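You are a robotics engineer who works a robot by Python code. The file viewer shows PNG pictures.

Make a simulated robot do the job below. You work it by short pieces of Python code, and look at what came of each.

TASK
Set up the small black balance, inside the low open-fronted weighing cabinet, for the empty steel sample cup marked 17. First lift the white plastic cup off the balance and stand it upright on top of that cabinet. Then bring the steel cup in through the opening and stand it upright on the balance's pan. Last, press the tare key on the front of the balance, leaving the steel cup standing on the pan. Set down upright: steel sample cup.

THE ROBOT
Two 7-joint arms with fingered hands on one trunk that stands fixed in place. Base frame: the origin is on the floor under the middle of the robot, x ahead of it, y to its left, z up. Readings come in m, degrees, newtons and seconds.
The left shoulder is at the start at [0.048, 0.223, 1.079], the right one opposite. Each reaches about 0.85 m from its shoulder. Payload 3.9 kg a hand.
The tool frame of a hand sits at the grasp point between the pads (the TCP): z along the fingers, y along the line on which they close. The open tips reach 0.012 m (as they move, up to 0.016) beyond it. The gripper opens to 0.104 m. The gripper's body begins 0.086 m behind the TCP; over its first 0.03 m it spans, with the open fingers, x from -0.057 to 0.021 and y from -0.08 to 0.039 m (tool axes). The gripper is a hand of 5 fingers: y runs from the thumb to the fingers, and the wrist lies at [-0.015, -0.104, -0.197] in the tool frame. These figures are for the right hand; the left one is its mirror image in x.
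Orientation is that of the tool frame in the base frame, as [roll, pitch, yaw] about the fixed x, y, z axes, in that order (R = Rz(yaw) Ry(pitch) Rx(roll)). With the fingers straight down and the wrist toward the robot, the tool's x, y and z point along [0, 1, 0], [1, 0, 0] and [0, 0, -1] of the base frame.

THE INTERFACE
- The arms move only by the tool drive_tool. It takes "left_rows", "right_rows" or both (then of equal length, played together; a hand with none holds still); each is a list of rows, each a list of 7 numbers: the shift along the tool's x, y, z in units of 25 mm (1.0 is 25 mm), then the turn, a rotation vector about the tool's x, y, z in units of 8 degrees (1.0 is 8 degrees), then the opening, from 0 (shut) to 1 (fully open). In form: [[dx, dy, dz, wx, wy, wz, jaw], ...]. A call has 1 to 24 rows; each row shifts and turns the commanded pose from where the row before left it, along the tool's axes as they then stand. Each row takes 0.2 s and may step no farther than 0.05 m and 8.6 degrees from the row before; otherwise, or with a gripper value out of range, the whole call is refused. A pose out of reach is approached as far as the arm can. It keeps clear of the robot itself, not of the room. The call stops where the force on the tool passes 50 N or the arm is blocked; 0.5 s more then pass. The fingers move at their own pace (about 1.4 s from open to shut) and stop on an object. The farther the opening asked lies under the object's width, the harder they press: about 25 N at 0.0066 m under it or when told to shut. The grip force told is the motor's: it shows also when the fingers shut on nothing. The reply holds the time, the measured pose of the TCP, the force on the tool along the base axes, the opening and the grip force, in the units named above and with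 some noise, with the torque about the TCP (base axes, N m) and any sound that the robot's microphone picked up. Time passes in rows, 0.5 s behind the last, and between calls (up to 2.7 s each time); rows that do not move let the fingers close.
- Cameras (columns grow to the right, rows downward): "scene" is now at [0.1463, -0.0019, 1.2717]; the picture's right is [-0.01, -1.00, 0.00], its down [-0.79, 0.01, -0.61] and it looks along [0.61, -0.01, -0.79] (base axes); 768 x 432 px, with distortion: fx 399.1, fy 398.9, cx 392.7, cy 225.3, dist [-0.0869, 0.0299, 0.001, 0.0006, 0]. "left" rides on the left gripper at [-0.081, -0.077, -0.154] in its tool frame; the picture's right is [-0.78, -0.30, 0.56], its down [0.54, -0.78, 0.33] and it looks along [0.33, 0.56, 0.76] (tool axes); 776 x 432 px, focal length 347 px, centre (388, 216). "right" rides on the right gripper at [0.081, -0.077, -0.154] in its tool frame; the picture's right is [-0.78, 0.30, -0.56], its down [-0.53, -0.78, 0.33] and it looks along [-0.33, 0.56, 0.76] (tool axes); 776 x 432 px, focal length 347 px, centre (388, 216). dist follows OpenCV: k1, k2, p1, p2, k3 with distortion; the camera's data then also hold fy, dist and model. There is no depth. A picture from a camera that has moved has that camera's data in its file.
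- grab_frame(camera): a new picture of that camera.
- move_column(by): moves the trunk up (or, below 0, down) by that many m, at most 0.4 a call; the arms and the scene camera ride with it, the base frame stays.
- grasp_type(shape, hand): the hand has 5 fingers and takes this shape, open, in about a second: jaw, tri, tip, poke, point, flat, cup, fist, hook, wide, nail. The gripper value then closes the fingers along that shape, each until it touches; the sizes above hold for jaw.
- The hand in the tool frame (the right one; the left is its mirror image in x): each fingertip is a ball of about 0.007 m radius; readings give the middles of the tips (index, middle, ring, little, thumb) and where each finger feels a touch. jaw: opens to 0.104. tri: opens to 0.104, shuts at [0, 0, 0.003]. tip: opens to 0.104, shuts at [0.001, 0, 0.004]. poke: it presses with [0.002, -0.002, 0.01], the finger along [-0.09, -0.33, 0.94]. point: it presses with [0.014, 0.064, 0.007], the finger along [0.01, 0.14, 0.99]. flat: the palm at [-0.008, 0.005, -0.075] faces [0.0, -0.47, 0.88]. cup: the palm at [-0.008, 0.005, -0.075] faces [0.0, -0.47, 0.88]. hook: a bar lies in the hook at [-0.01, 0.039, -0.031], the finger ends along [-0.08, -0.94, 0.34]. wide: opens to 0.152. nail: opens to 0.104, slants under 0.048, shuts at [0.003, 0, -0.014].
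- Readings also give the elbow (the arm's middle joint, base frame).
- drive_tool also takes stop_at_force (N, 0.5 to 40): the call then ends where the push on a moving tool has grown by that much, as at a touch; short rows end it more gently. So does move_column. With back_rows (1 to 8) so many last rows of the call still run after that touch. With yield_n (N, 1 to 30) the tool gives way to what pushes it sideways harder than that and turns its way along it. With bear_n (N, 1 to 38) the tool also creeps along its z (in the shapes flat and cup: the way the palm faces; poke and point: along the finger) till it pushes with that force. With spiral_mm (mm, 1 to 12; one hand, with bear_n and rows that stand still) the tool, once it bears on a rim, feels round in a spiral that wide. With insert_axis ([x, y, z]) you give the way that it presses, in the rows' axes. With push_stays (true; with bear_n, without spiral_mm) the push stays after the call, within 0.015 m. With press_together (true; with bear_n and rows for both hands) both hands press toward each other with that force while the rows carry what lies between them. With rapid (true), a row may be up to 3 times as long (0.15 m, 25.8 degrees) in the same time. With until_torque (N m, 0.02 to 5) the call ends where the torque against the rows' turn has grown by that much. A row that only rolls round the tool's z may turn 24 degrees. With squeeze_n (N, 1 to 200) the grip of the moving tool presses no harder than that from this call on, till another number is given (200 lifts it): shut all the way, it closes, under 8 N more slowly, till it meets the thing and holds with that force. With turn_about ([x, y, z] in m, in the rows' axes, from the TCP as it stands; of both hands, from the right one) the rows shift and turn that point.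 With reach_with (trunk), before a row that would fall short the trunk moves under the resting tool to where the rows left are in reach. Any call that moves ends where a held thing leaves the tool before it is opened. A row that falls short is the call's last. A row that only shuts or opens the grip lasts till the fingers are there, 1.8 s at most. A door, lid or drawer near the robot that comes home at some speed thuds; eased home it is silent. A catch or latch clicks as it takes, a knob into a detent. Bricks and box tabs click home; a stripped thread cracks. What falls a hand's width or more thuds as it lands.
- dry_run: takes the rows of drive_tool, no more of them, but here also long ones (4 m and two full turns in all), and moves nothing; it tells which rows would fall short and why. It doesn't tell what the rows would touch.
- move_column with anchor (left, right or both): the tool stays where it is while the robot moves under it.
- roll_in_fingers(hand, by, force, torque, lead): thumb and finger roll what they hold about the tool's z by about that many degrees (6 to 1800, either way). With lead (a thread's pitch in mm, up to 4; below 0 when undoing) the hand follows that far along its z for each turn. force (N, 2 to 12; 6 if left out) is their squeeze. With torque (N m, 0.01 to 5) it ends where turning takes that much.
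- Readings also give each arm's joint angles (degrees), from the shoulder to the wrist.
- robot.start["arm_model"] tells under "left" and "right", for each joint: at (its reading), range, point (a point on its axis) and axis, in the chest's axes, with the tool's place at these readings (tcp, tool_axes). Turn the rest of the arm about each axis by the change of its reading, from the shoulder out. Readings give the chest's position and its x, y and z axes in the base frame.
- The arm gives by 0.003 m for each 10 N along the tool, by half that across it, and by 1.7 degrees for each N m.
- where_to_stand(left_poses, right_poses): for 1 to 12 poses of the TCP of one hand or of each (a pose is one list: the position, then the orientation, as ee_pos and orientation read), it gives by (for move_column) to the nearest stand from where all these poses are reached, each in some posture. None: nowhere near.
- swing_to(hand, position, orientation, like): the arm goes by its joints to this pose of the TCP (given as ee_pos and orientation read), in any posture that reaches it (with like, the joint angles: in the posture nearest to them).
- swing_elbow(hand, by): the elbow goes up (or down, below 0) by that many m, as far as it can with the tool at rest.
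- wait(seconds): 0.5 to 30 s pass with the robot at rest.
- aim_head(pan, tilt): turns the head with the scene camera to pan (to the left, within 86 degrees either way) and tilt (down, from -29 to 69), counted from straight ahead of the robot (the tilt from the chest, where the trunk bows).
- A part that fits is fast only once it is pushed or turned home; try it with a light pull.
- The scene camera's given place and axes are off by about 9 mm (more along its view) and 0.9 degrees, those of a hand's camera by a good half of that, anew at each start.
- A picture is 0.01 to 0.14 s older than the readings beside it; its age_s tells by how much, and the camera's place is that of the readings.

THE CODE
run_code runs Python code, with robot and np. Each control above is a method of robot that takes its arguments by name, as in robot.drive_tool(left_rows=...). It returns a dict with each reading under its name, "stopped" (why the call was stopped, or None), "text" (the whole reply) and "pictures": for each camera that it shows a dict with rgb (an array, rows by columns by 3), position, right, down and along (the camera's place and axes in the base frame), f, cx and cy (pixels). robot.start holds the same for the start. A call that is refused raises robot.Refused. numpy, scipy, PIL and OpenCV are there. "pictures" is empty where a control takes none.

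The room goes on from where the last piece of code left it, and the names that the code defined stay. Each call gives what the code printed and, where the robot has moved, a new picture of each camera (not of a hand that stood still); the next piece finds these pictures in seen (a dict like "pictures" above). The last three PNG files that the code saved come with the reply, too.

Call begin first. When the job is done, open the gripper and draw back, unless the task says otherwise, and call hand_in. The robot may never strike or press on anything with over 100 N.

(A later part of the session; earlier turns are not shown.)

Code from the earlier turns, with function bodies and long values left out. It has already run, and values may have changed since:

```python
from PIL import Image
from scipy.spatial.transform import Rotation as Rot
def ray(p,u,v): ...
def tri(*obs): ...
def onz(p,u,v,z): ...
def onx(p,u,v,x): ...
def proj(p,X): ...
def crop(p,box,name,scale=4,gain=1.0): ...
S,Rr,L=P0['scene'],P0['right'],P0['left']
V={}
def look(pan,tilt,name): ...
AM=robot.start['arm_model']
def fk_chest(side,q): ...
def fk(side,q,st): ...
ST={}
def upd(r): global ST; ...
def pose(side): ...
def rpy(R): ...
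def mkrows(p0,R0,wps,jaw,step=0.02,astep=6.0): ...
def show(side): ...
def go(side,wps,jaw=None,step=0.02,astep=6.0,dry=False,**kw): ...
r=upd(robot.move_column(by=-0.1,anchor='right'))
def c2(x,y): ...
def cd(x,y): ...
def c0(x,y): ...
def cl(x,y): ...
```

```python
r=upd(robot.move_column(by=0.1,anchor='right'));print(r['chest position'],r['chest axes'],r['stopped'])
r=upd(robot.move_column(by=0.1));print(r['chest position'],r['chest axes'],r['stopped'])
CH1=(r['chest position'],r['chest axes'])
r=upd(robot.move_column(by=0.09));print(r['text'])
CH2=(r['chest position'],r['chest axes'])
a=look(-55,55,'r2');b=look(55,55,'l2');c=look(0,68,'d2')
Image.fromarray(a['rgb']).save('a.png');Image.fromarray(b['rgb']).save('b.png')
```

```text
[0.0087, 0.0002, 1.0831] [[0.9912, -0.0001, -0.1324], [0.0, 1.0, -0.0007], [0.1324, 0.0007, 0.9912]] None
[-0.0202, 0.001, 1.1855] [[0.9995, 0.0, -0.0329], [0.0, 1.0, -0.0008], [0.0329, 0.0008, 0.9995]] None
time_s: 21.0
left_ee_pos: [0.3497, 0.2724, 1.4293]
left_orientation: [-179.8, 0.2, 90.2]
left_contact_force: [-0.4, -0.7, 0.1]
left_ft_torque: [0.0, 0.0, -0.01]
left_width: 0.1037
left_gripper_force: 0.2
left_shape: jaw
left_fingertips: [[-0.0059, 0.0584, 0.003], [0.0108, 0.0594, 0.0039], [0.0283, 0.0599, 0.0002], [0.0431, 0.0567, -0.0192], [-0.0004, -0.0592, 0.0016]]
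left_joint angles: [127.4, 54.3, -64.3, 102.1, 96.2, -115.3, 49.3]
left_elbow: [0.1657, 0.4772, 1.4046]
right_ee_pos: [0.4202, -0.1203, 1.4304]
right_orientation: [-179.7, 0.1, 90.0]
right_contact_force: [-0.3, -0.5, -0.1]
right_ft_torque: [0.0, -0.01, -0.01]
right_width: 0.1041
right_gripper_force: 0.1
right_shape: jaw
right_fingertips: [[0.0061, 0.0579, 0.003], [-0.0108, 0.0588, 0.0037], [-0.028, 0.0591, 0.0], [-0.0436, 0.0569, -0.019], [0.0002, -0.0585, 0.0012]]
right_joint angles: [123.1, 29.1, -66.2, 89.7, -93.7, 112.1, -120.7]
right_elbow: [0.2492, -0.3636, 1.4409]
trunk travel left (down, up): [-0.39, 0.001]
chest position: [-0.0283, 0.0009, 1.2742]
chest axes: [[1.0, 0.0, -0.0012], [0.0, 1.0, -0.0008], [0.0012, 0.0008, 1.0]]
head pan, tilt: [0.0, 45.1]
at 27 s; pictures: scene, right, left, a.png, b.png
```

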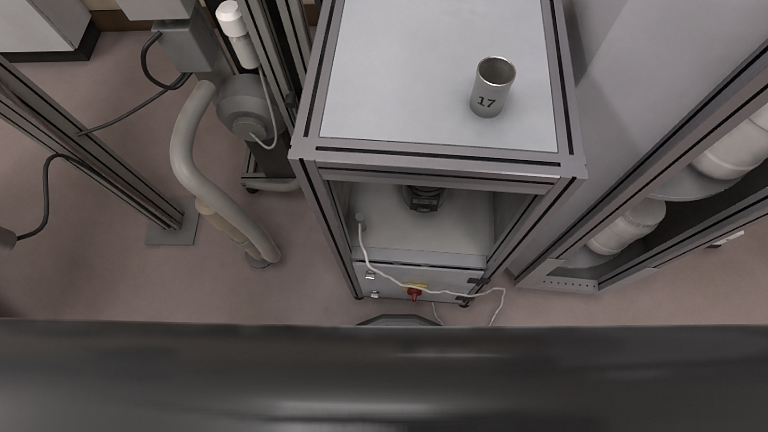

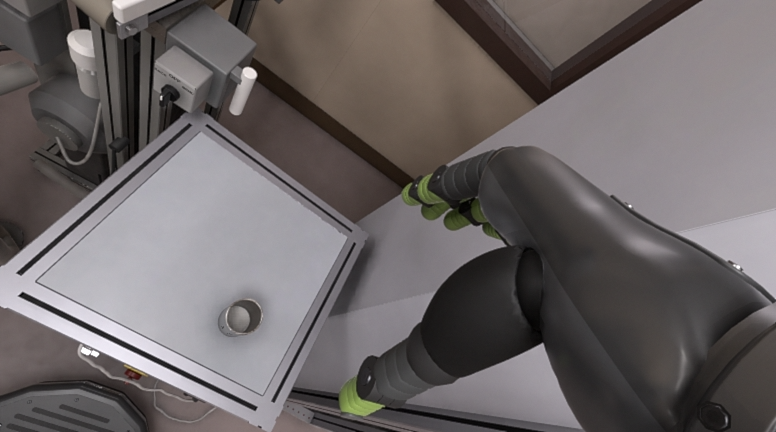

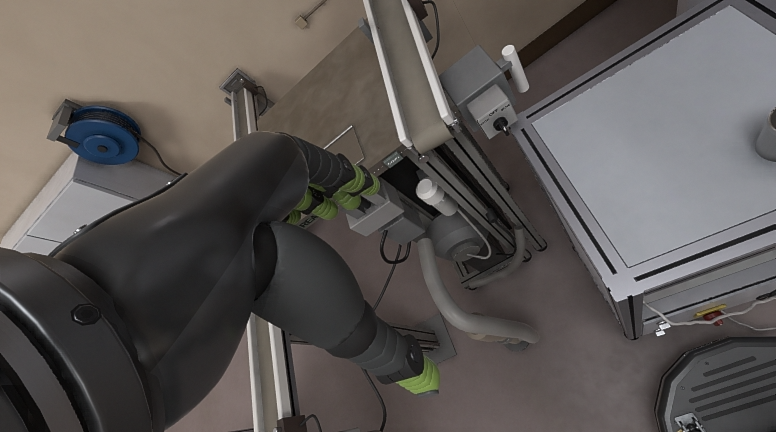

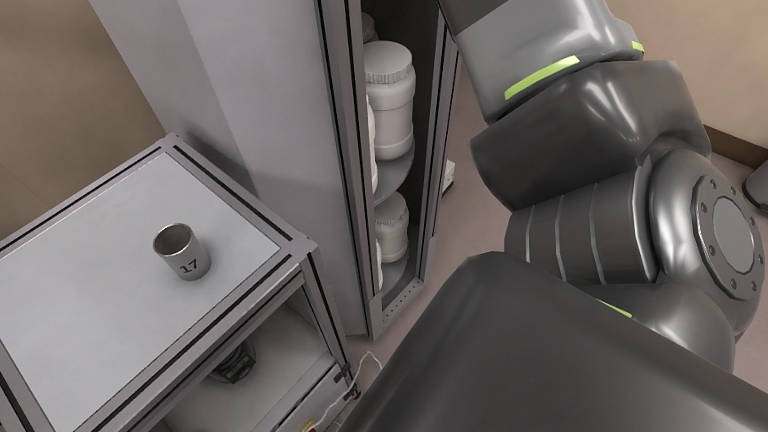

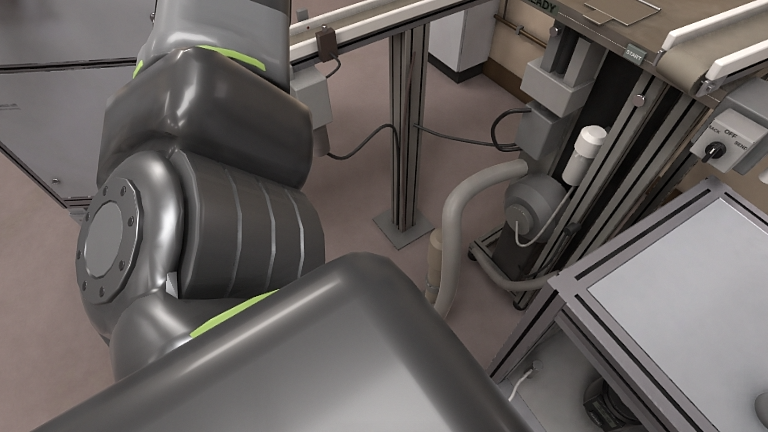

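```python
V['R2']=seen['right'];V['L3']=seen['left']
from scipy.optimize import least_squares
def RG(psi,th,roll=0):
    ps,t=np.radians(psi),np.radians(th)
    z=np.array([np.cos(t)*np.cos(ps),np.cos(t)*np.sin(ps),-np.sin(t)]);y=np.array([np.sin(ps),-np.cos(ps),0])
    return np.stack([np.cross(y,z),y,z],1)@Rot.from_euler('z',roll,degrees=True).as_matrix()
def chest(h):
    hs=[-0.1,0,0.1,0.19];x=np.interp(h,hs,[0.0541,0.0087,-0.0202,-0.0283]);z=np.interp(h,hs,[0.9766,1.0831,1.1855,1.2742]);s=np.interp(h,hs,[0.2926,0.1324,0.0329,0.0012]);c=np.sqrt(1-s*s)
    return {'chest position':[x,0,z],'chest axes':[[c,0,-s],[0,1,0],[s,0,c]]}
def ik(side,p,R,st,q0,w=0.0005):
    lo,hi=np.array(AM[side]['range']).T
    def f(q):
        pp,RR,_,_=fk(side,q,st)
        return np.r_[(pp-p)*10,Rot.from_matrix(R.T@RR).as_rotvec(),w*np.radians(q-q0)]
    r=least_squares(f,np.clip(q0,lo+1,hi-1),bounds=(lo,hi),x_scale=57)
    e=f(r.x)
    return r.x,np.linalg.norm(e[:3])/10,np.degrees(np.linalg.norm(e[3:6]))
def rep(p,psi,th,h,q0):
    st=chest(h);q,e,a=ik('right',np.array(p),RG(psi,th),st,np.array(q0,float))
    _,_,pts,_=fk('right',q,st)
    print(p,psi,th,h,'q',q.round(0),'err',round(e,3),round(a,1),'elb',pts[3].round(2),'wr',pts[5].round(2));return q
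for q2 in (15,40):
    print('--')
    q=[-10,q2,-20,110,0,0,0]
    for p,psi,h in [((0.42,-0.1,1.25),45,0.19),((0.44,-0.12,1.02),45,0.19),((0.25,-0.1,1.04),60,0.19),((0.25,-0.1,1.04),80,0.19),((0.25,-0.1,0.85),70,0.19),((0.25,-0.1,0.72),70,0.1),((0.3,-0.1,0.69),55,0.05),((0.4,-0.12,0.68),40,0.05),((0.52,-0.075,0.66),35,0.05)]:
        q[1]=q2
        q=rep(p,psi,25,h,q)
```

```text
--
(0.42, -0.1, 1.25) 45 25 0.19 q [  36.  -16.  -12.  144.  -18. -115.   66.] err 0.005 4.0 elb [ 0.21 -0.13  1.03] wr [ 0.22 -0.15  1.34]
(0.44, -0.12, 1.02) 45 25 0.19 q [ -9.   9. -15. 132. -10. -53.  90.] err 0.0 0.0 elb [-0.02 -0.27  0.95] wr [ 0.24 -0.18  1.09]
(0.25, -0.1, 1.04) 60 25 0.19 q [-52.  12.  -6. 144.  52. -12.  26.] err 0.011 13.6 elb [-0.23 -0.29  1.06] wr [ 0.06 -0.22  1.05]
(0.25, -0.1, 1.04) 80 25 0.19 q [-39.  49.  -5. 144.  49. -15.  59.] err 0.006 7.6 elb [-0.11 -0.47  1.09] wr [ 0.13 -0.28  1.08]
(0.25, -0.1, 0.85) 70 25 0.19 q [-39.  29. -19. 117.  37.  -1.  46.] err 0.0 0.0 elb [-0.16 -0.37  1.04] wr [ 0.09 -0.24  0.92]
(0.25, -0.1, 0.72) 70 25 0.1 q [-33.  30. -24. 108.  36.   7.  49.] err 0.0 0.0 elb [-0.13 -0.38  0.94] wr [ 0.09 -0.24  0.79]
(0.3, -0.1, 0.69) 55 25 0.05 q [-36.   7. -11. 113.  29.  -2.  43.] err 0.0 0.0 elb [-0.16 -0.26  0.87] wr [ 0.11 -0.19  0.76]
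(0.4, -0.12, 0.68) 40 25 0.05 q [-23. -14.   0. 104.  21.  -7.  40.] err 0.0 0.0 elb [-0.1  -0.14  0.84] wr [ 0.19 -0.16  0.75]
(0.52, -0.075, 0.66) 35 25 0.05 q [ -1. -23.   5.  81. -60.  -5. 113.] err 0.0 0.0 elb [ 0.02 -0.1   0.83] wr [ 0.31 -0.1   0.73]
--
(0.42, -0.1, 1.25) 45 25 0.19 q [ 119.   48. -104.  144.   41.  -84.  172.] err 0.005 4.0 elb [ 0.22 -0.45  1.38] wr [ 0.22 -0.15  1.34]
(0.44, -0.12, 1.02) 45 25 0.19 q [  60.   52. -100.  132.  -20.  -77.  172.] err 0.0 0.0 elb [ 0.2  -0.47  1.16] wr [ 0.24 -0.18  1.09]
(0.25, -0.1, 1.04) 60 25 0.19 q [-14.  62. -60. 144. -75. -52. 172.] err 0.011 13.6 elb [-0.02 -0.5   1.11] wr [ 0.06 -0.22  1.05]
(0.25, -0.1, 1.04) 80 25 0.19 q [-39.  50.  -6. 144.  48. -15.  60.] err 0.006 7.6 elb [-0.11 -0.47  1.1 ] wr [ 0.13 -0.28  1.08]
(0.25, -0.1, 0.85) 70 25 0.19 q [-39.  29. -19. 117.  36.  -1.  48.] err 0.0 0.0 elb [-0.16 -0.37  1.04] wr [ 0.09 -0.24  0.92]
(0.25, -0.1, 0.72) 70 25 0.1 q [-33.  30. -24. 108.  36.   7.  49.] err 0.0 0.0 elb [-0.13 -0.38  0.94] wr [ 0.09 -0.24  0.79]
(0.3, -0.1, 0.69) 55 25 0.05 q [-27.  30. -32. 113. 101.  24. -14.] err 0.0 0.0 elb [-0.1  -0.37  0.88] wr [ 0.11 -0.19  0.76]
(0.4, -0.12, 0.68) 40 25 0.05 q [-13.  21. -33. 104. 115.  36. -22.] err 0.0 0.0 elb [-0.04 -0.33  0.83] wr [ 0.19 -0.16  0.75]
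(0.52, -0.075, 0.66) 35 25 0.05 q [  8.   9. -38.  81. 117.  40. -22.] err 0.0 0.0 elb [ 0.07 -0.26  0.81] wr [ 0.31 -0.1   0.73]
at 27 s; pictures: none, as the robot has not moved
```

```python
# cabinet frame: origin front centre on floor, u into the cabinet, v to the left
CY=np.radians(-4.2);CO=np.array([0.338,-0.052,0]);CR=Rot.from_euler('z',CY).as_matrix()
ZT=0.96;ZF=0.505;ZB=0.90
def boxes():
    W=0.21;D=0.41
    return {'top':([0,-W,ZB],[D,W,ZT]),'base':([-0.03,-W,0],[D,W,ZF]),'left':([0,W-0.04,0],[D,W,ZT]),'right':([0,-W,0],[D,-W+0.04,ZT]),'back':([D-0.04,-W,0],[D,W,ZT]),
     'tall':([0.07,-0.8,0],[0.9,-0.365,2]),'post':([0.05,0.12,0],[0.09,0.16,0.60]),'bal':([0.11,-0.07,0],[0.245,0.05,0.605])}
def sd(P,b):
    lo,hi=np.array(b[0]),np.array(b[1]);Q=(P-CO)@CR
    d=np.abs(Q-(lo+hi)/2)-(hi-lo)/2
    return np.linalg.norm(np.maximum(d,0),axis=1)+np.minimum(d.max(1),0)
HP=[('tips',[0.006,0.059,0.003],0.009),('tips',[-0.028,0.06,0],0.009),('little',[-0.043,0.057,-0.019],0.009),('thumb',[0,-0.06,0.002],0.009),
 ('knuck',[0.012,0.062,-0.04],0.012),('knuck',[-0.046,0.062,-0.04],0.012),('knuck',[0.01,0.04,-0.08],0.014),('knuck',[-0.044,0.04,-0.08],0.014),
 ('thumb',[0,-0.055,-0.06],0.018),('palm',[-0.017,-0.005,-0.1],0.042),('palm',[-0.017,-0.04,-0.115],0.042),('flange',[-0.015,-0.07,-0.153],0.045),('cam',[0.081,-0.077,-0.154],0.035),('cup',[0,0,0],0.04)]
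def spheres(side,q,st):
    p,R,pts,_=fk(side,q,st);out=[]
    for n,c,r in HP:
        c=np.array(c)*([1,1,1] if side=='right' else [-1,1,1]);out.append((n,p+R@c,r))
    for t in np.linspace(0,1,6):
        out.append(('upper',pts[1]+(pts[3]-pts[1])*t,0.06));out.append(('fore',pts[3]+(pts[5]-pts[3])*t,0.052))
    return out
def clear(side,q,st,skip=()):
    sp=spheres(side,q,st);P=np.array([s[1] for s in sp]);r=np.array([s[2] for s in sp]);res=[]
    for n,b in boxes().items():
        if n in skip: continue
        d=sd(P,b)-r;i=d.argmin();res.append((round(float(d[i]),3),n,sp[i][0]))
    return sorted(res)[:3]
qT=rep((0.50,-0.08,1.17),45,25,0.19,[20,25,-40,125,0,-50,100])
q0=np.array(ST['right_joint angles'])
for t in np.linspace(0,1,11):
    q=q0+(qT-q0)*t;p,R,pts,_=fk('right',q,ST);print(round(t,1),p.round(2),pts[3].round(2),pts[5].round(2),clear('right',q,ST))
print(rpy(RG(45,25)))
```

```text
(0.5, -0.08, 1.17) 45 25 0.19 q [ 31.  17. -31. 131.  -3. -87. 106.] err 0.0 0.0 elb [ 0.19 -0.31  1.01] wr [ 0.3  -0.14  1.24]
0.0 [ 0.42 -0.12  1.43] [ 0.25 -0.36  1.44] [ 0.31 -0.13  1.63] [(0.08, 'tall', 'upper'), (0.377, 'right', 'upper'), (0.377, 'top', 'upper')]
0.1 [ 0.41 -0.01  1.4 ] [ 0.28 -0.36  1.4 ] [ 0.34 -0.12  1.58] [(0.06, 'tall', 'upper'), (0.36, 'right', 'upper'), (0.36, 'top', 'upper')]
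0.2 [0.38 0.08 1.42] [ 0.3  -0.35  1.36] [ 0.35 -0.11  1.54] [(0.048, 'tall', 'upper'), (0.335, 'right', 'upper'), (0.335, 'top', 'upper')]
0.3 [0.35 0.12 1.46] [ 0.31 -0.35  1.32] [ 0.36 -0.11  1.49] [(0.042, 'tall', 'upper'), (0.3, 'right', 'upper'), (0.3, 'top', 'upper')]
0.4 [0.35 0.11 1.51] [ 0.32 -0.34  1.27] [ 0.36 -0.1   1.45] [(0.043, 'tall', 'upper'), (0.258, 'right', 'upper'), (0.258, 'top', 'upper')]
0.5 [0.38 0.08 1.53] [ 0.31 -0.34  1.22] [ 0.36 -0.1   1.41] [(0.05, 'tall', 'upper'), (0.21, 'right', 'upper'), (0.21, 'top', 'upper')]
0.6 [0.44 0.04 1.52] [ 0.3  -0.33  1.17] [ 0.35 -0.1   1.37] [(0.061, 'tall', 'upper'), (0.164, 'right', 'upper'), (0.164, 'top', 'upper')]
0.7 [0.49 0.   1.46] [ 0.28 -0.32  1.13] [ 0.34 -0.11  1.33] [(0.077, 'tall', 'upper'), (0.122, 'right', 'upper'), (0.122, 'top', 'upper')]
0.8 [ 0.52 -0.03  1.38] [ 0.26 -0.32  1.08] [ 0.33 -0.12  1.3 ] [(0.091, 'right', 'upper'), (0.091, 'top', 'upper'), (0.1, 'tall', 'upper')]
0.9 [ 0.53 -0.06  1.28] [ 0.23 -0.31  1.05] [ 0.31 -0.13  1.27] [(0.079, 'right', 'upper'), (0.079, 'top', 'upper'), (0.129, 'tall', 'upper')]
1.0 [ 0.5  -0.08  1.17] [ 0.19 -0.31  1.01] [ 0.3  -0.14  1.24] [(0.091, 'right', 'upper'), (0.091, 'top', 'upper'), (0.164, 'tall', 'upper')]
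[180. -65.  45.]
at 27 s; pictures: none, as the robot has not moved
```

```python
for n,uv in [('r2',(372,339)),('r2',(347,334)),('d2',(516,286)),('d2',(507,270)),('r45',(358,372)),('r45',(338,366)),('r2',(423,286))]:
    print(n,uv,onz(V[n],*uv,0.0))
crop(V['r2'],(290,180,470,400),'a.png',4,1.3)
qa=rep((0.42,-0.02,1.38),90,90,0.19,q0)
qT=rep((0.48,-0.03,1.14),50,25,0.19,[10,15,-30,125,0,-50,100])
for t in np.linspace(0,1,11):
    q=qa+(qT-qa)*t;p,R,pts,_=fk('right',q,ST);print(round(t,1),p.round(2),pts[3].round(2),pts[5].round(2),clear('right',q,ST))
```

```text
r2 (372, 339) [ 0.3882 -0.4318  0.    ]
r2 (347, 334) [ 0.477  -0.3926  0.    ]
d2 (516, 286) [ 0.3917 -0.4579  0.    ]
d2 (507, 270) [ 0.4533 -0.4302  0.    ]
r45 (358, 372) [ 0.3936 -0.4282  0.    ]
r45 (338, 366) [ 0.4543 -0.3989  0.    ]
r2 (423, 286) [ 0.3509 -0.7277  0.    ]
(0.42, -0.02, 1.38) 90 90 0.19 q [ 120.   17.  -70.   91.  -97.  108. -108.] err 0.0 0.0 elb [ 0.28 -0.3   1.44] wr [ 0.32 -0.03  1.58]
(0.48, -0.03, 1.14) 50 25 0.19 q [ 22.   6. -31. 130. -10. -81.  97.] err 0.0 0.0 elb [ 0.15 -0.25  0.98] wr [ 0.28 -0.1   1.21]
0.0 [ 0.42 -0.02  1.38] [ 0.28 -0.3   1.44] [ 0.32 -0.03  1.58] [(0.095, 'tall', 'upper'), (0.371, 'right', 'upper'), (0.371, 'top', 'upper')]
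0.1 [0.39 0.08 1.35] [ 0.31 -0.3   1.39] [ 0.33 -0.03  1.53] [(0.085, 'tall', 'upper'), (0.345, 'top', 'cup'), (0.347, 'left', 'cup')]
0.2 [0.33 0.16 1.36] [ 0.32 -0.29  1.34] [ 0.34 -0.03  1.49] [(0.083, 'tall', 'upper'), (0.313, 'right', 'upper'), (0.313, 'top', 'upper')]
0.3 [0.3  0.19 1.41] [ 0.33 -0.28  1.29] [ 0.35 -0.03  1.45] [(0.085, 'tall', 'upper'), (0.268, 'right', 'upper'), (0.268, 'top', 'upper')]
0.4 [0.3  0.18 1.46] [ 0.33 -0.28  1.23] [ 0.35 -0.03  1.41] [(0.09, 'tall', 'upper'), (0.214, 'right', 'upper'), (0.214, 'top', 'upper')]
0.5 [0.34 0.15 1.49] [ 0.32 -0.27  1.18] [ 0.34 -0.04  1.37] [(0.099, 'tall', 'upper'), (0.161, 'right', 'upper'), (0.161, 'top', 'upper')]
0.6 [0.4  0.1  1.48] [ 0.3  -0.27  1.13] [ 0.34 -0.05  1.33] [(0.112, 'right', 'upper'), (0.112, 'tall', 'upper'), (0.112, 'top', 'upper')]
0.7 [0.46 0.06 1.43] [ 0.27 -0.26  1.08] [ 0.33 -0.06  1.3 ] [(0.073, 'right', 'upper'), (0.073, 'top', 'upper'), (0.131, 'tall', 'upper')]
0.8 [0.5  0.02 1.35] [ 0.24 -0.26  1.04] [ 0.31 -0.07  1.27] [(0.058, 'right', 'upper'), (0.058, 'top', 'upper'), (0.156, 'tall', 'upper')]
0.9 [ 0.51 -0.01  1.25] [ 0.2  -0.25  1.01] [ 0.3  -0.09  1.24] [(0.075, 'right', 'upper'), (0.075, 'top', 'upper'), (0.19, 'tall', 'upper')]
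1.0 [ 0.48 -0.03  1.14] [ 0.15 -0.25  0.98] [ 0.28 -0.1   1.21] [(0.112, 'right', 'fore'), (0.112, 'top', 'fore'), (0.186, 'left', 'cup')]
at 27 s; pictures: a.png
```

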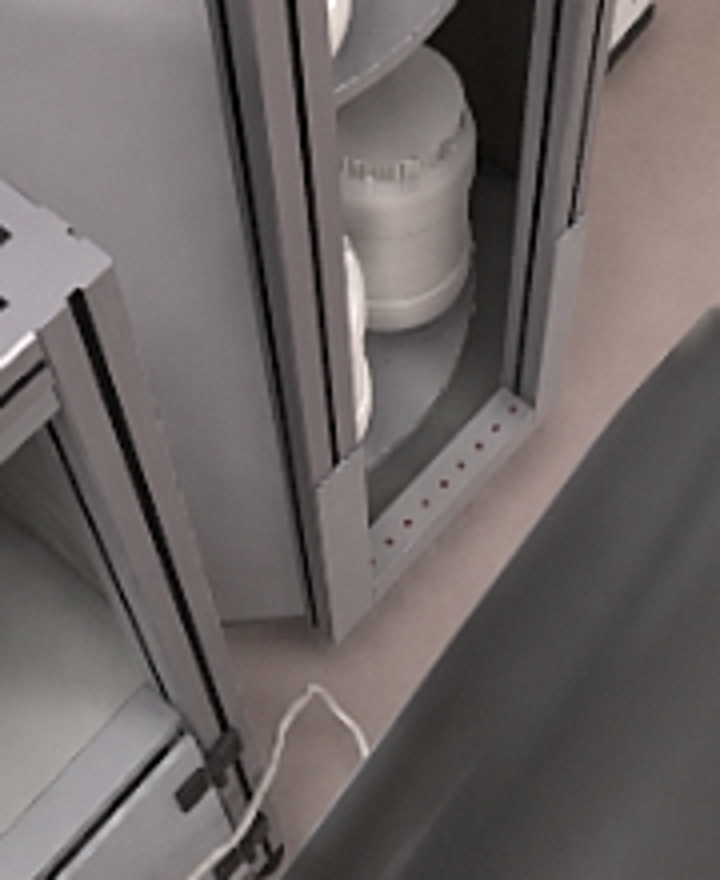

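```python
go('left',[((0.30,0.42,1.43),None)],dry=True)
r=go('left',[((0.30,0.42,1.43),None)])
r=go('right',[((0.42,-0.02,1.38),None)])
qa=np.array(ST['right_joint angles'])
qT=rep((0.48,-0.03,1.16),50,25,0.19,[15,15,-35,125,0,-50,100])
cl_=[clear('right',qa+(qT-qa)*t,ST)[0] for t in np.linspace(0,1,11)];print(min(cl_))
if min(cl_)[0]>0.05:
    r=upd(robot.swing_to(hand='right',position=[0.48,-0.03,1.16],orientation=list(rpy(RG(50,25))),like=[float(x) for x in qT]));print(r['text'])
```

```text
every row is in reach
left fingertips at the last pose, as now bent (base frame): [[0.358, 0.412, 1.428], [0.359, 0.429, 1.427], [0.36, 0.446, 1.431], [0.357, 0.461, 1.45], [0.241, 0.418, 1.429]]
left pos [0.3003, 0.4188, 1.4312] rpy [-179.9, 0.2, 90.2] F [-0.2, 0.1, -0.4] w 0.1037 gf 0.0 q [145.3, 73.4, -81.4, 96.5, 98.9, -115.3, 25.6] elbow [0.0734, 0.5306, 1.3731] stopped None
right pos [0.42, -0.0189, 1.3805] rpy [-179.8, 0.1, 90.0] F [-0.8, 0.6, -0.4] w 0.1041 gf 0.1 q [126.7, 19.4, -79.5, 91.5, -89.9, 100.5, -107.8] elbow [0.2607, -0.3137, 1.4707] stopped None
(0.48, -0.03, 1.16) 50 25 0.19 q [ 27.   8. -32. 131.  -8. -85.  99.] err 0.0 0.0 elb [ 0.17 -0.26  0.99] wr [ 0.28 -0.1   1.23]
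(0.066, 'right', 'upper')
time_s: 36.6
left_ee_pos: [0.3005, 0.4183, 1.4315]
left_orientation: [-179.9, 0.2, 90.1]
left_contact_force: [-0.6, 0.9, -0.2]
left_ft_torque: [0.02, -0.01, 0.03]
left_width: 0.1037
left_gripper_force: 0.1
left_shape: jaw
left_fingertips: [[-0.0059, 0.0584, 0.003], [0.0108, 0.0594, 0.0039], [0.0283, 0.0599, 0.0002], [0.0431, 0.0567, -0.0192], [-0.0004, -0.0592, 0.0016]]
left_joint angles: [146.3, 73.4, -82.5, 96.5, 99.1, -115.0, 25.6]
left_elbow: [0.0695, 0.5321, 1.3708]
right_ee_pos: [0.4801, -0.0295, 1.1594]
right_orientation: [179.8, -65.1, 50.0]
right_contact_force: [-0.2, 0.1, 0.5]
right_ft_torque: [0.02, 0.04, 0.0]
right_width: 0.1038
right_gripper_force: 0.1
right_shape: jaw
right_fingertips: [[0.0061, 0.0579, 0.003], [-0.0108, 0.0588, 0.0037], [-0.028, 0.0591, 0.0], [-0.0436, 0.0569, -0.019], [0.0002, -0.0585, 0.0012]]
right_joint angles: [70.3, 37.2, -79.7, 131.1, 7.6, -84.9, 153.2]
right_elbow: [0.2691, -0.4064, 1.1877]
trunk travel left (down, up): [-0.39, 0.001]
chest position: [-0.0298, 0.002, 1.2767]
chest axes: [[1.0, 0.0, -0.0006], [0.0, 1.0, -0.0013], [0.0006, 0.0013, 1.0]]
head pan, tilt: [0.1, 68.1]
at 37 s; pictures: scene, right, left
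```

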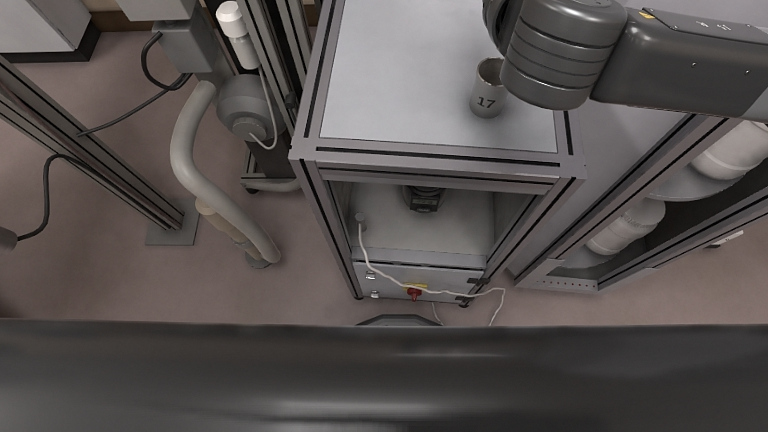

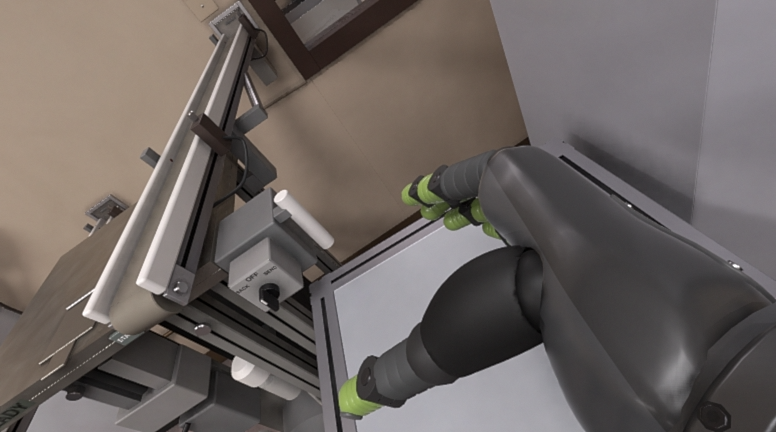

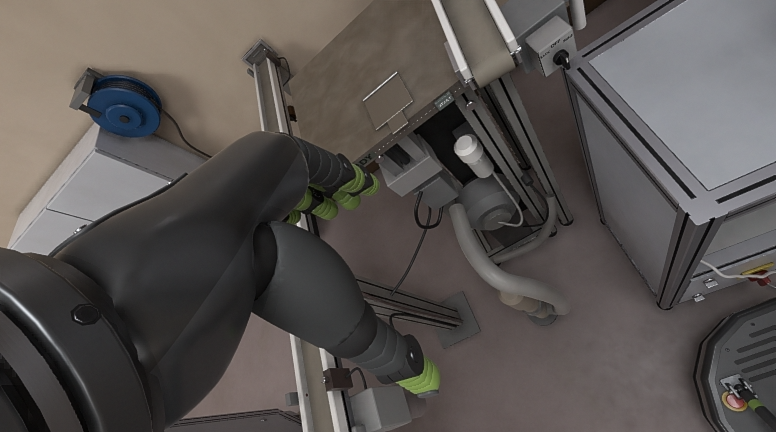

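```python
V['R3']=seen['right']
r=upd(robot.swing_elbow(hand='right',by=-0.12));show('right');print(clear('right',ST['right_joint angles'],ST))
path=[((0.42,-0.10,1.12),RG(65,25)),((0.33,-0.2,1.08),RG(80,25)),((0.22,-0.22,1.05),RG(90,25)),((0.21,-0.22,0.85),RG(85,25))]
p,R=pose('right')
rows=mkrows(p,R,path,1.0,0.04,8);print(len(rows))
print(robot.dry_run(right_rows=rows)['text'])
```

```text
right pos [0.4796, -0.0293, 1.1596] rpy [179.5, -65.1, 50.4] F [-0.3, -0.6, 0.3] w 0.1038 gf 0.1 q [45.4, 27.8, -53.0, 131.1, 0.7, -86.7, 128.3] elbow [0.2336, -0.3599, 1.0762] stopped None
[(0.105, 'tall', 'upper'), (0.119, 'right', 'upper'), (0.119, 'top', 'upper')]
16
every row is in reach
right fingertips at the last pose, as now bent (base frame): [[0.267, -0.22, 0.855], [0.268, -0.227, 0.839], [0.267, -0.237, 0.825], [0.263, -0.261, 0.82], [0.151, -0.214, 0.85]]
at 38 s; pictures: scene
```

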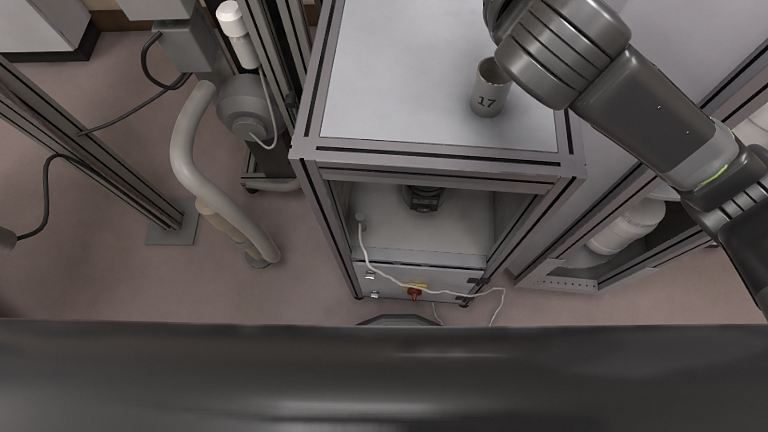

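```python
def chk(skip=()): print('   clear',clear('right',ST['right_joint angles'],ST,skip))
r=go('right',[((0.42,-0.10,1.14),RG(65,25))]);chk()
r=go('right',[((0.33,-0.2,1.10),RG(80,25))]);chk()
```

```text
right pos [0.421, -0.1026, 1.1416] rpy [-179.5, -65.2, 64.6] F [-0.6, 0.6, -0.1] w 0.1038 gf 0.0 q [32.4, 56.5, -42.1, 141.4, 18.4, -57.0, 125.2] elbow [0.1263, -0.4913, 1.1242] stopped None
   clear [(0.142, 'top', 'little'), (0.153, 'tall', 'fore'), (0.154, 'right', 'knuck')]
right pos [0.3302, -0.1982, 1.1012] rpy [180.0, -64.6, 80.0] F [-0.2, 0.2, -0.1] w 0.1038 gf 0.1 q [63.9, 97.6, -93.2, 140.0, -28.4, -5.9, 173.6] elbow [-0.0096, -0.5515, 1.2865] stopped None
   clear [(0.102, 'right', 'little'), (0.102, 'top', 'cup'), (0.107, 'tall', 'palm')]
at 43 s; pictures: scene, right
```

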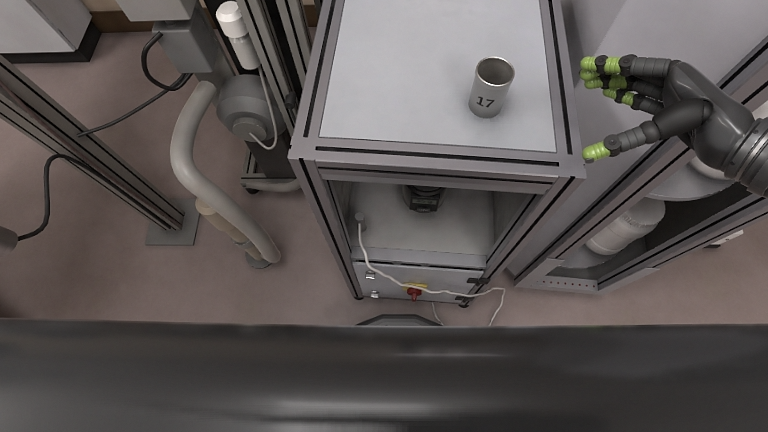

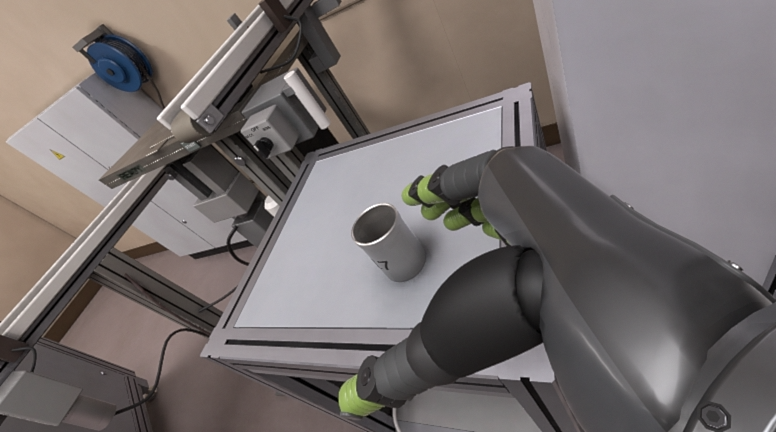

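```python
V['R4']=seen['right'];V['S4']=seen['scene'];V['R0']=Rr;V['S0']=S;V['L0']=L
ST4=dict(ST)
r=upd(robot.swing_elbow(hand='right',by=-0.14));show('right');chk()
crop(V['R4'],(190,70,570,400),'a.png',4)
crop(V['R1'],(0,30,440,432),'b.png',3)
crop(V['R2'],(0,100,400,432),'c.png',3)
```

```text
right pos [0.3299, -0.1982, 1.1011] rpy [180.0, -64.6, 80.0] F [0.4, -0.4, -0.3] w 0.1038 gf 0.1 q [121.9, 104.3, -144.6, 140.1, 61.2, -11.2, 80.2] elbow [-0.0401, -0.5444, 1.2246] stopped None
   clear [(0.102, 'right', 'little'), (0.102, 'top', 'cup'), (0.107, 'tall', 'palm')]
at 45 s; pictures: scene, a.png, b.png, c.png
```

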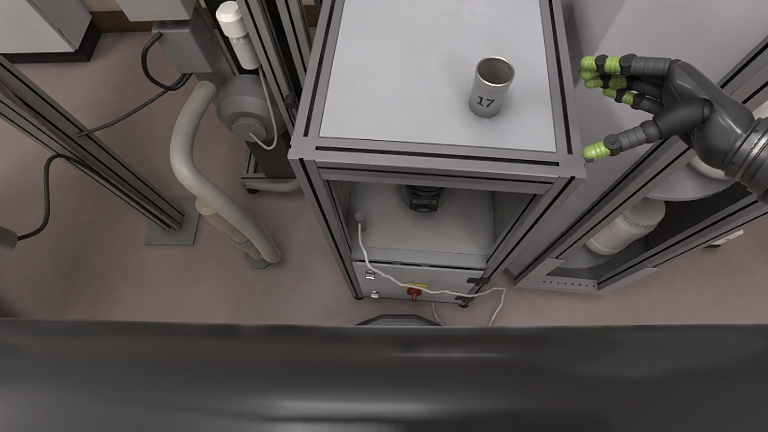

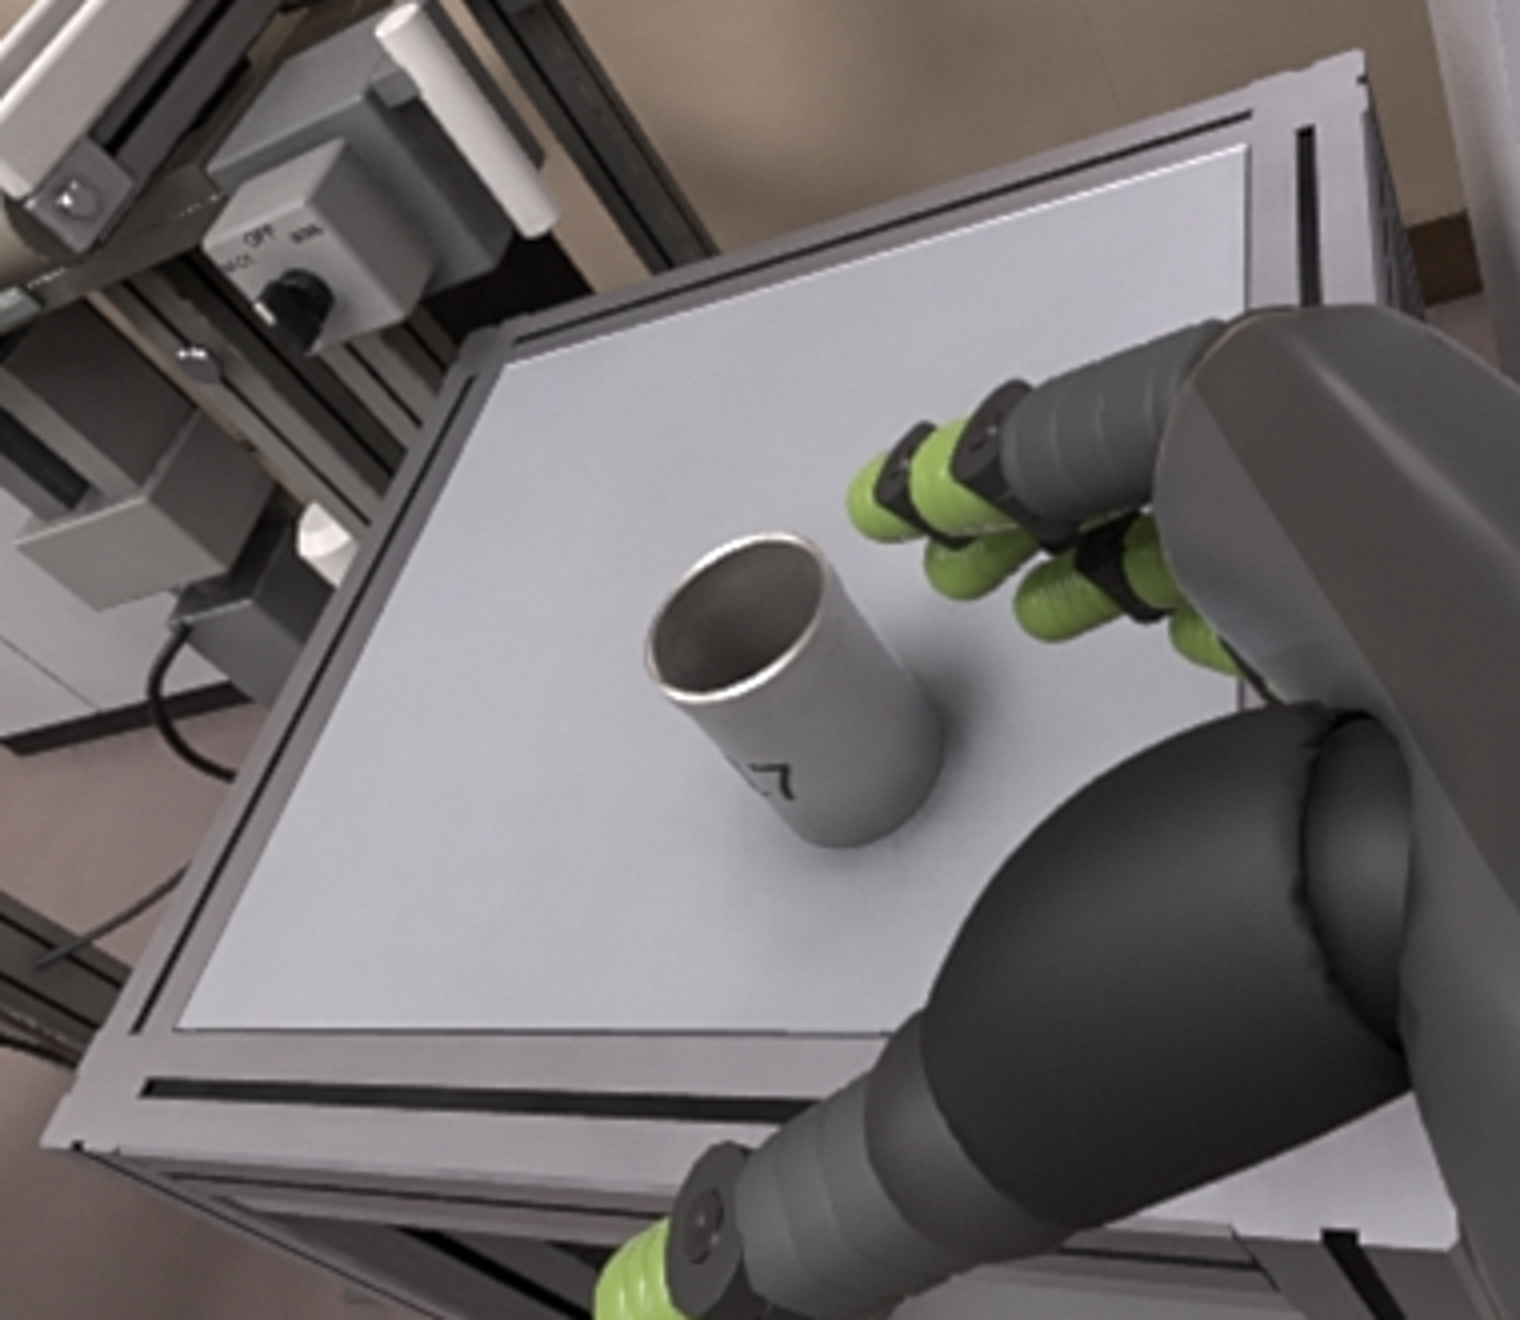

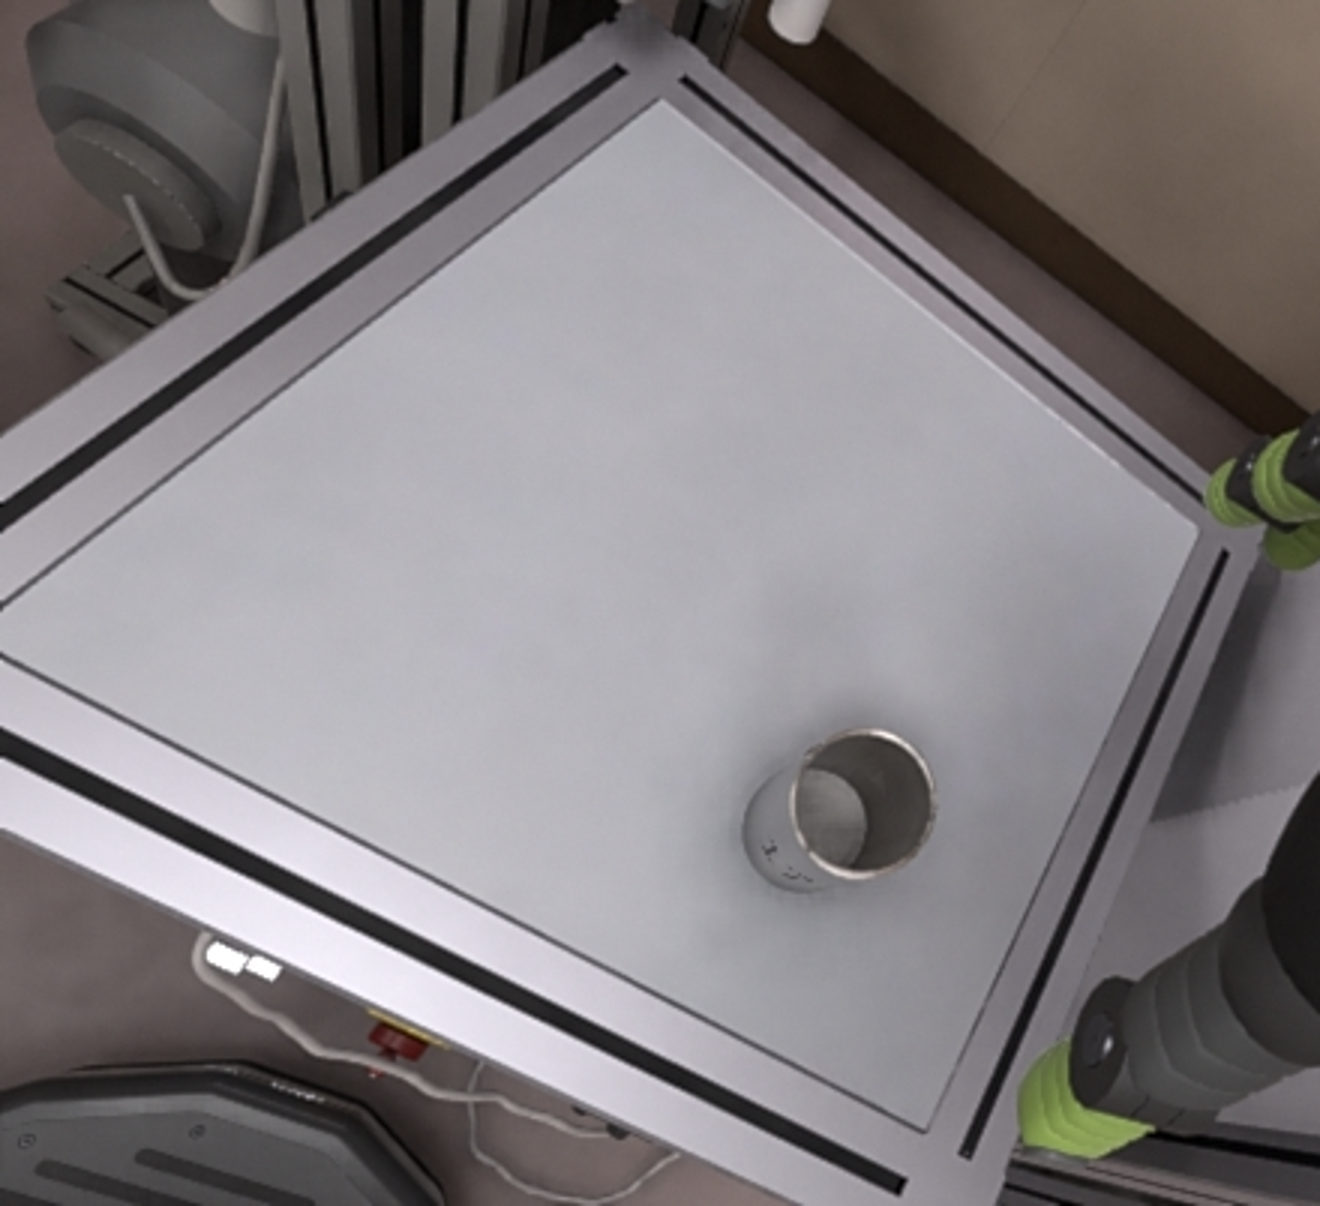

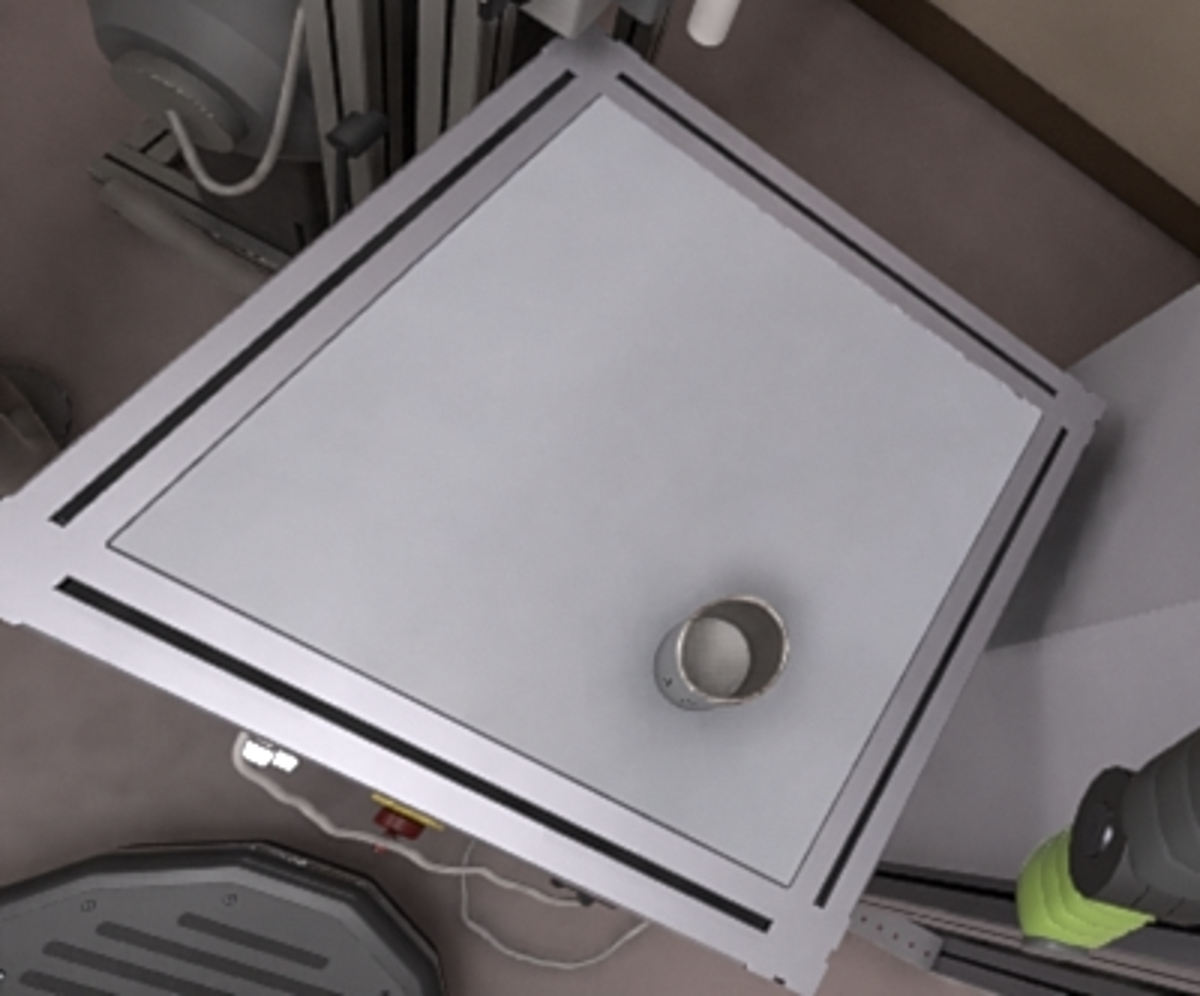

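```python
q0=np.array(ST['right_joint angles'])
for p,psi in [((0.33,-0.2,1.10),80),((0.24,-0.28,1.08),95),((0.22,-0.30,1.05),95)]:
  for like in ([-10,50,-10,140,30,-30,80],[-30,60,10,140,30,-30,80]):
    qT=rep(p,psi,25,0.19,like)
    L_=[fk('right',q0+(qT-q0)*t,ST)[0].round(2) for t in np.linspace(0,1,7)]
    print('    ',np.array(L_).tolist(),min(clear('right',q0+(qT-q0)*t,ST)[0] for t in np.linspace(0,1,15)))
```

```text
(0.33, -0.2, 1.1) 80 25 0.19 q [-31.  52.  23. 140.  78. -37.  54.] err 0.0 0.0 elb [-0.07 -0.49  1.1 ] wr [ 0.19 -0.36  1.17]
     [[0.33, -0.2, 1.1], [0.33, -0.19, 1.09], [0.32, -0.15, 1.09], [0.31, -0.1, 1.1], [0.31, -0.08, 1.12], [0.33, -0.12, 1.12], [0.33, -0.2, 1.1]] (0.092, 'top', 'cup')
(0.33, -0.2, 1.1) 80 25 0.19 q [-39.  63.  25. 140.  78. -25.  59.] err 0.0 0.0 elb [-0.07 -0.52  1.15] wr [ 0.19 -0.36  1.17]
     [[0.33, -0.2, 1.1], [0.33, -0.19, 1.09], [0.32, -0.16, 1.09], [0.31, -0.12, 1.1], [0.31, -0.11, 1.11], [0.32, -0.13, 1.11], [0.33, -0.2, 1.1]] (0.093, 'top', 'cup')
(0.24, -0.28, 1.08) 95 25 0.19 q [-29.  29.  47. 128. 109. -81.  17.] err 0.0 0.0 elb [-0.11 -0.4   1.02] wr [ 0.15 -0.47  1.15]
     [[0.33, -0.2, 1.1], [0.34, -0.19, 1.09], [0.34, -0.14, 1.09], [0.32, -0.09, 1.11], [0.32, -0.09, 1.13], [0.3, -0.17, 1.13], [0.24, -0.28, 1.08]] (0.079, 'tall', 'fore')
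(0.24, -0.28, 1.08) 95 25 0.19 q [-33.  32.  46. 128. 111. -77.  16.] err 0.0 0.0 elb [-0.12 -0.41  1.04] wr [ 0.15 -0.47  1.15]
     [[0.33, -0.2, 1.1], [0.34, -0.19, 1.09], [0.33, -0.14, 1.09], [0.32, -0.1, 1.1], [0.31, -0.1, 1.13], [0.3, -0.17, 1.12], [0.24, -0.28, 1.08]] (0.081, 'tall', 'fore')
(0.22, -0.3, 1.05) 95 25 0.19 q [-32.  26.  49. 123. 110. -85.   9.] err 0.0 0.0 elb [-0.13 -0.38  1.02] wr [ 0.13 -0.49  1.12]
     [[0.33, -0.2, 1.1], [0.34, -0.2, 1.08], [0.34, -0.14, 1.08], [0.33, -0.1, 1.1], [0.32, -0.1, 1.12], [0.31, -0.18, 1.1], [0.22, -0.3, 1.05]] (0.066, 'tall', 'fore')
(0.22, -0.3, 1.05) 95 25 0.19 q [-35.  28.  48. 123. 112. -81.   8.] err 0.0 0.0 elb [-0.14 -0.39  1.04] wr [ 0.13 -0.49  1.12]
     [[0.33, -0.2, 1.1], [0.34, -0.2, 1.08], [0.34, -0.15, 1.08], [0.33, -0.1, 1.09], [0.32, -0.1, 1.11], [0.3, -0.18, 1.09], [0.22, -0.3, 1.05]] (0.069, 'tall', 'fore')
at 45 s; pictures: none, as the robot has not moved
```

```python
a=look(-85,45,'r85')
qT=rep((0.27,-0.24,1.11),88,25,0.19,[-30,50,25,135,80,-45,45])
L_=[fk('right',q0+(qT-q0)*t,ST)[0].round(2) for t in np.linspace(0,1,7)]
print('    ',np.array(L_).tolist(),min(clear('right',q0+(qT-q0)*t,ST)[0] for t in np.linspace(0,1,15)))
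```

```text
(0.27, -0.24, 1.11) 88 25 0.19 q [-36.  39.  42. 138. 104. -59.  30.] err 0.0 0.0 elb [-0.12 -0.44  1.07] wr [ 0.16 -0.42  1.18]
     [[0.33, -0.2, 1.1], [0.33, -0.18, 1.09], [0.32, -0.13, 1.1], [0.3, -0.08, 1.11], [0.3, -0.08, 1.14], [0.3, -0.14, 1.14], [0.27, -0.24, 1.11]] (0.092, 'top', 'cup')
at 47 s; pictures: scene
```

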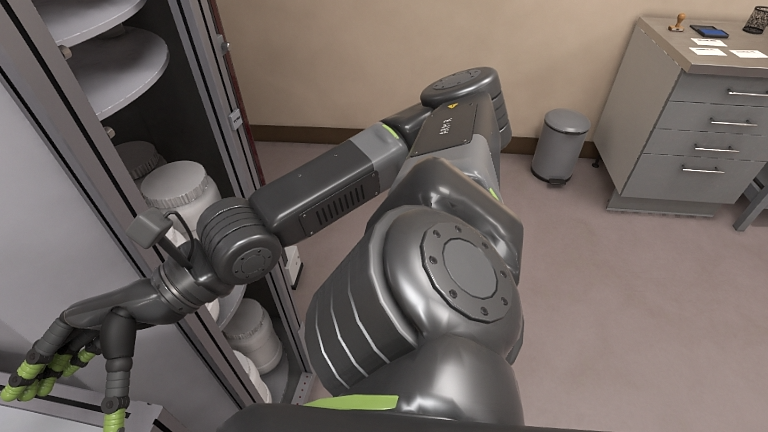

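```python
robot.aim_head(pan=-15,tilt=60)
r=upd(robot.swing_to(hand='right',position=[0.27,-0.24,1.11],orientation=list(rpy(RG(88,25))),like=[float(x) for x in qT]));show('right');chk()
```

```text
right pos [0.2688, -0.2401, 1.1099] rpy [-179.7, -64.9, 87.7] F [-0.5, -0.6, 0.6] w 0.1038 gf 0.1 q [-47.8, 49.1, 44.2, 137.6, 110.6, -45.8, 25.4] elbow [-0.1353, -0.4789, 1.1235] stopped None
   clear [(0.104, 'tall', 'knuck'), (0.113, 'right', 'little'), (0.113, 'top', 'little')]
at 55 s; pictures: scene, right
```

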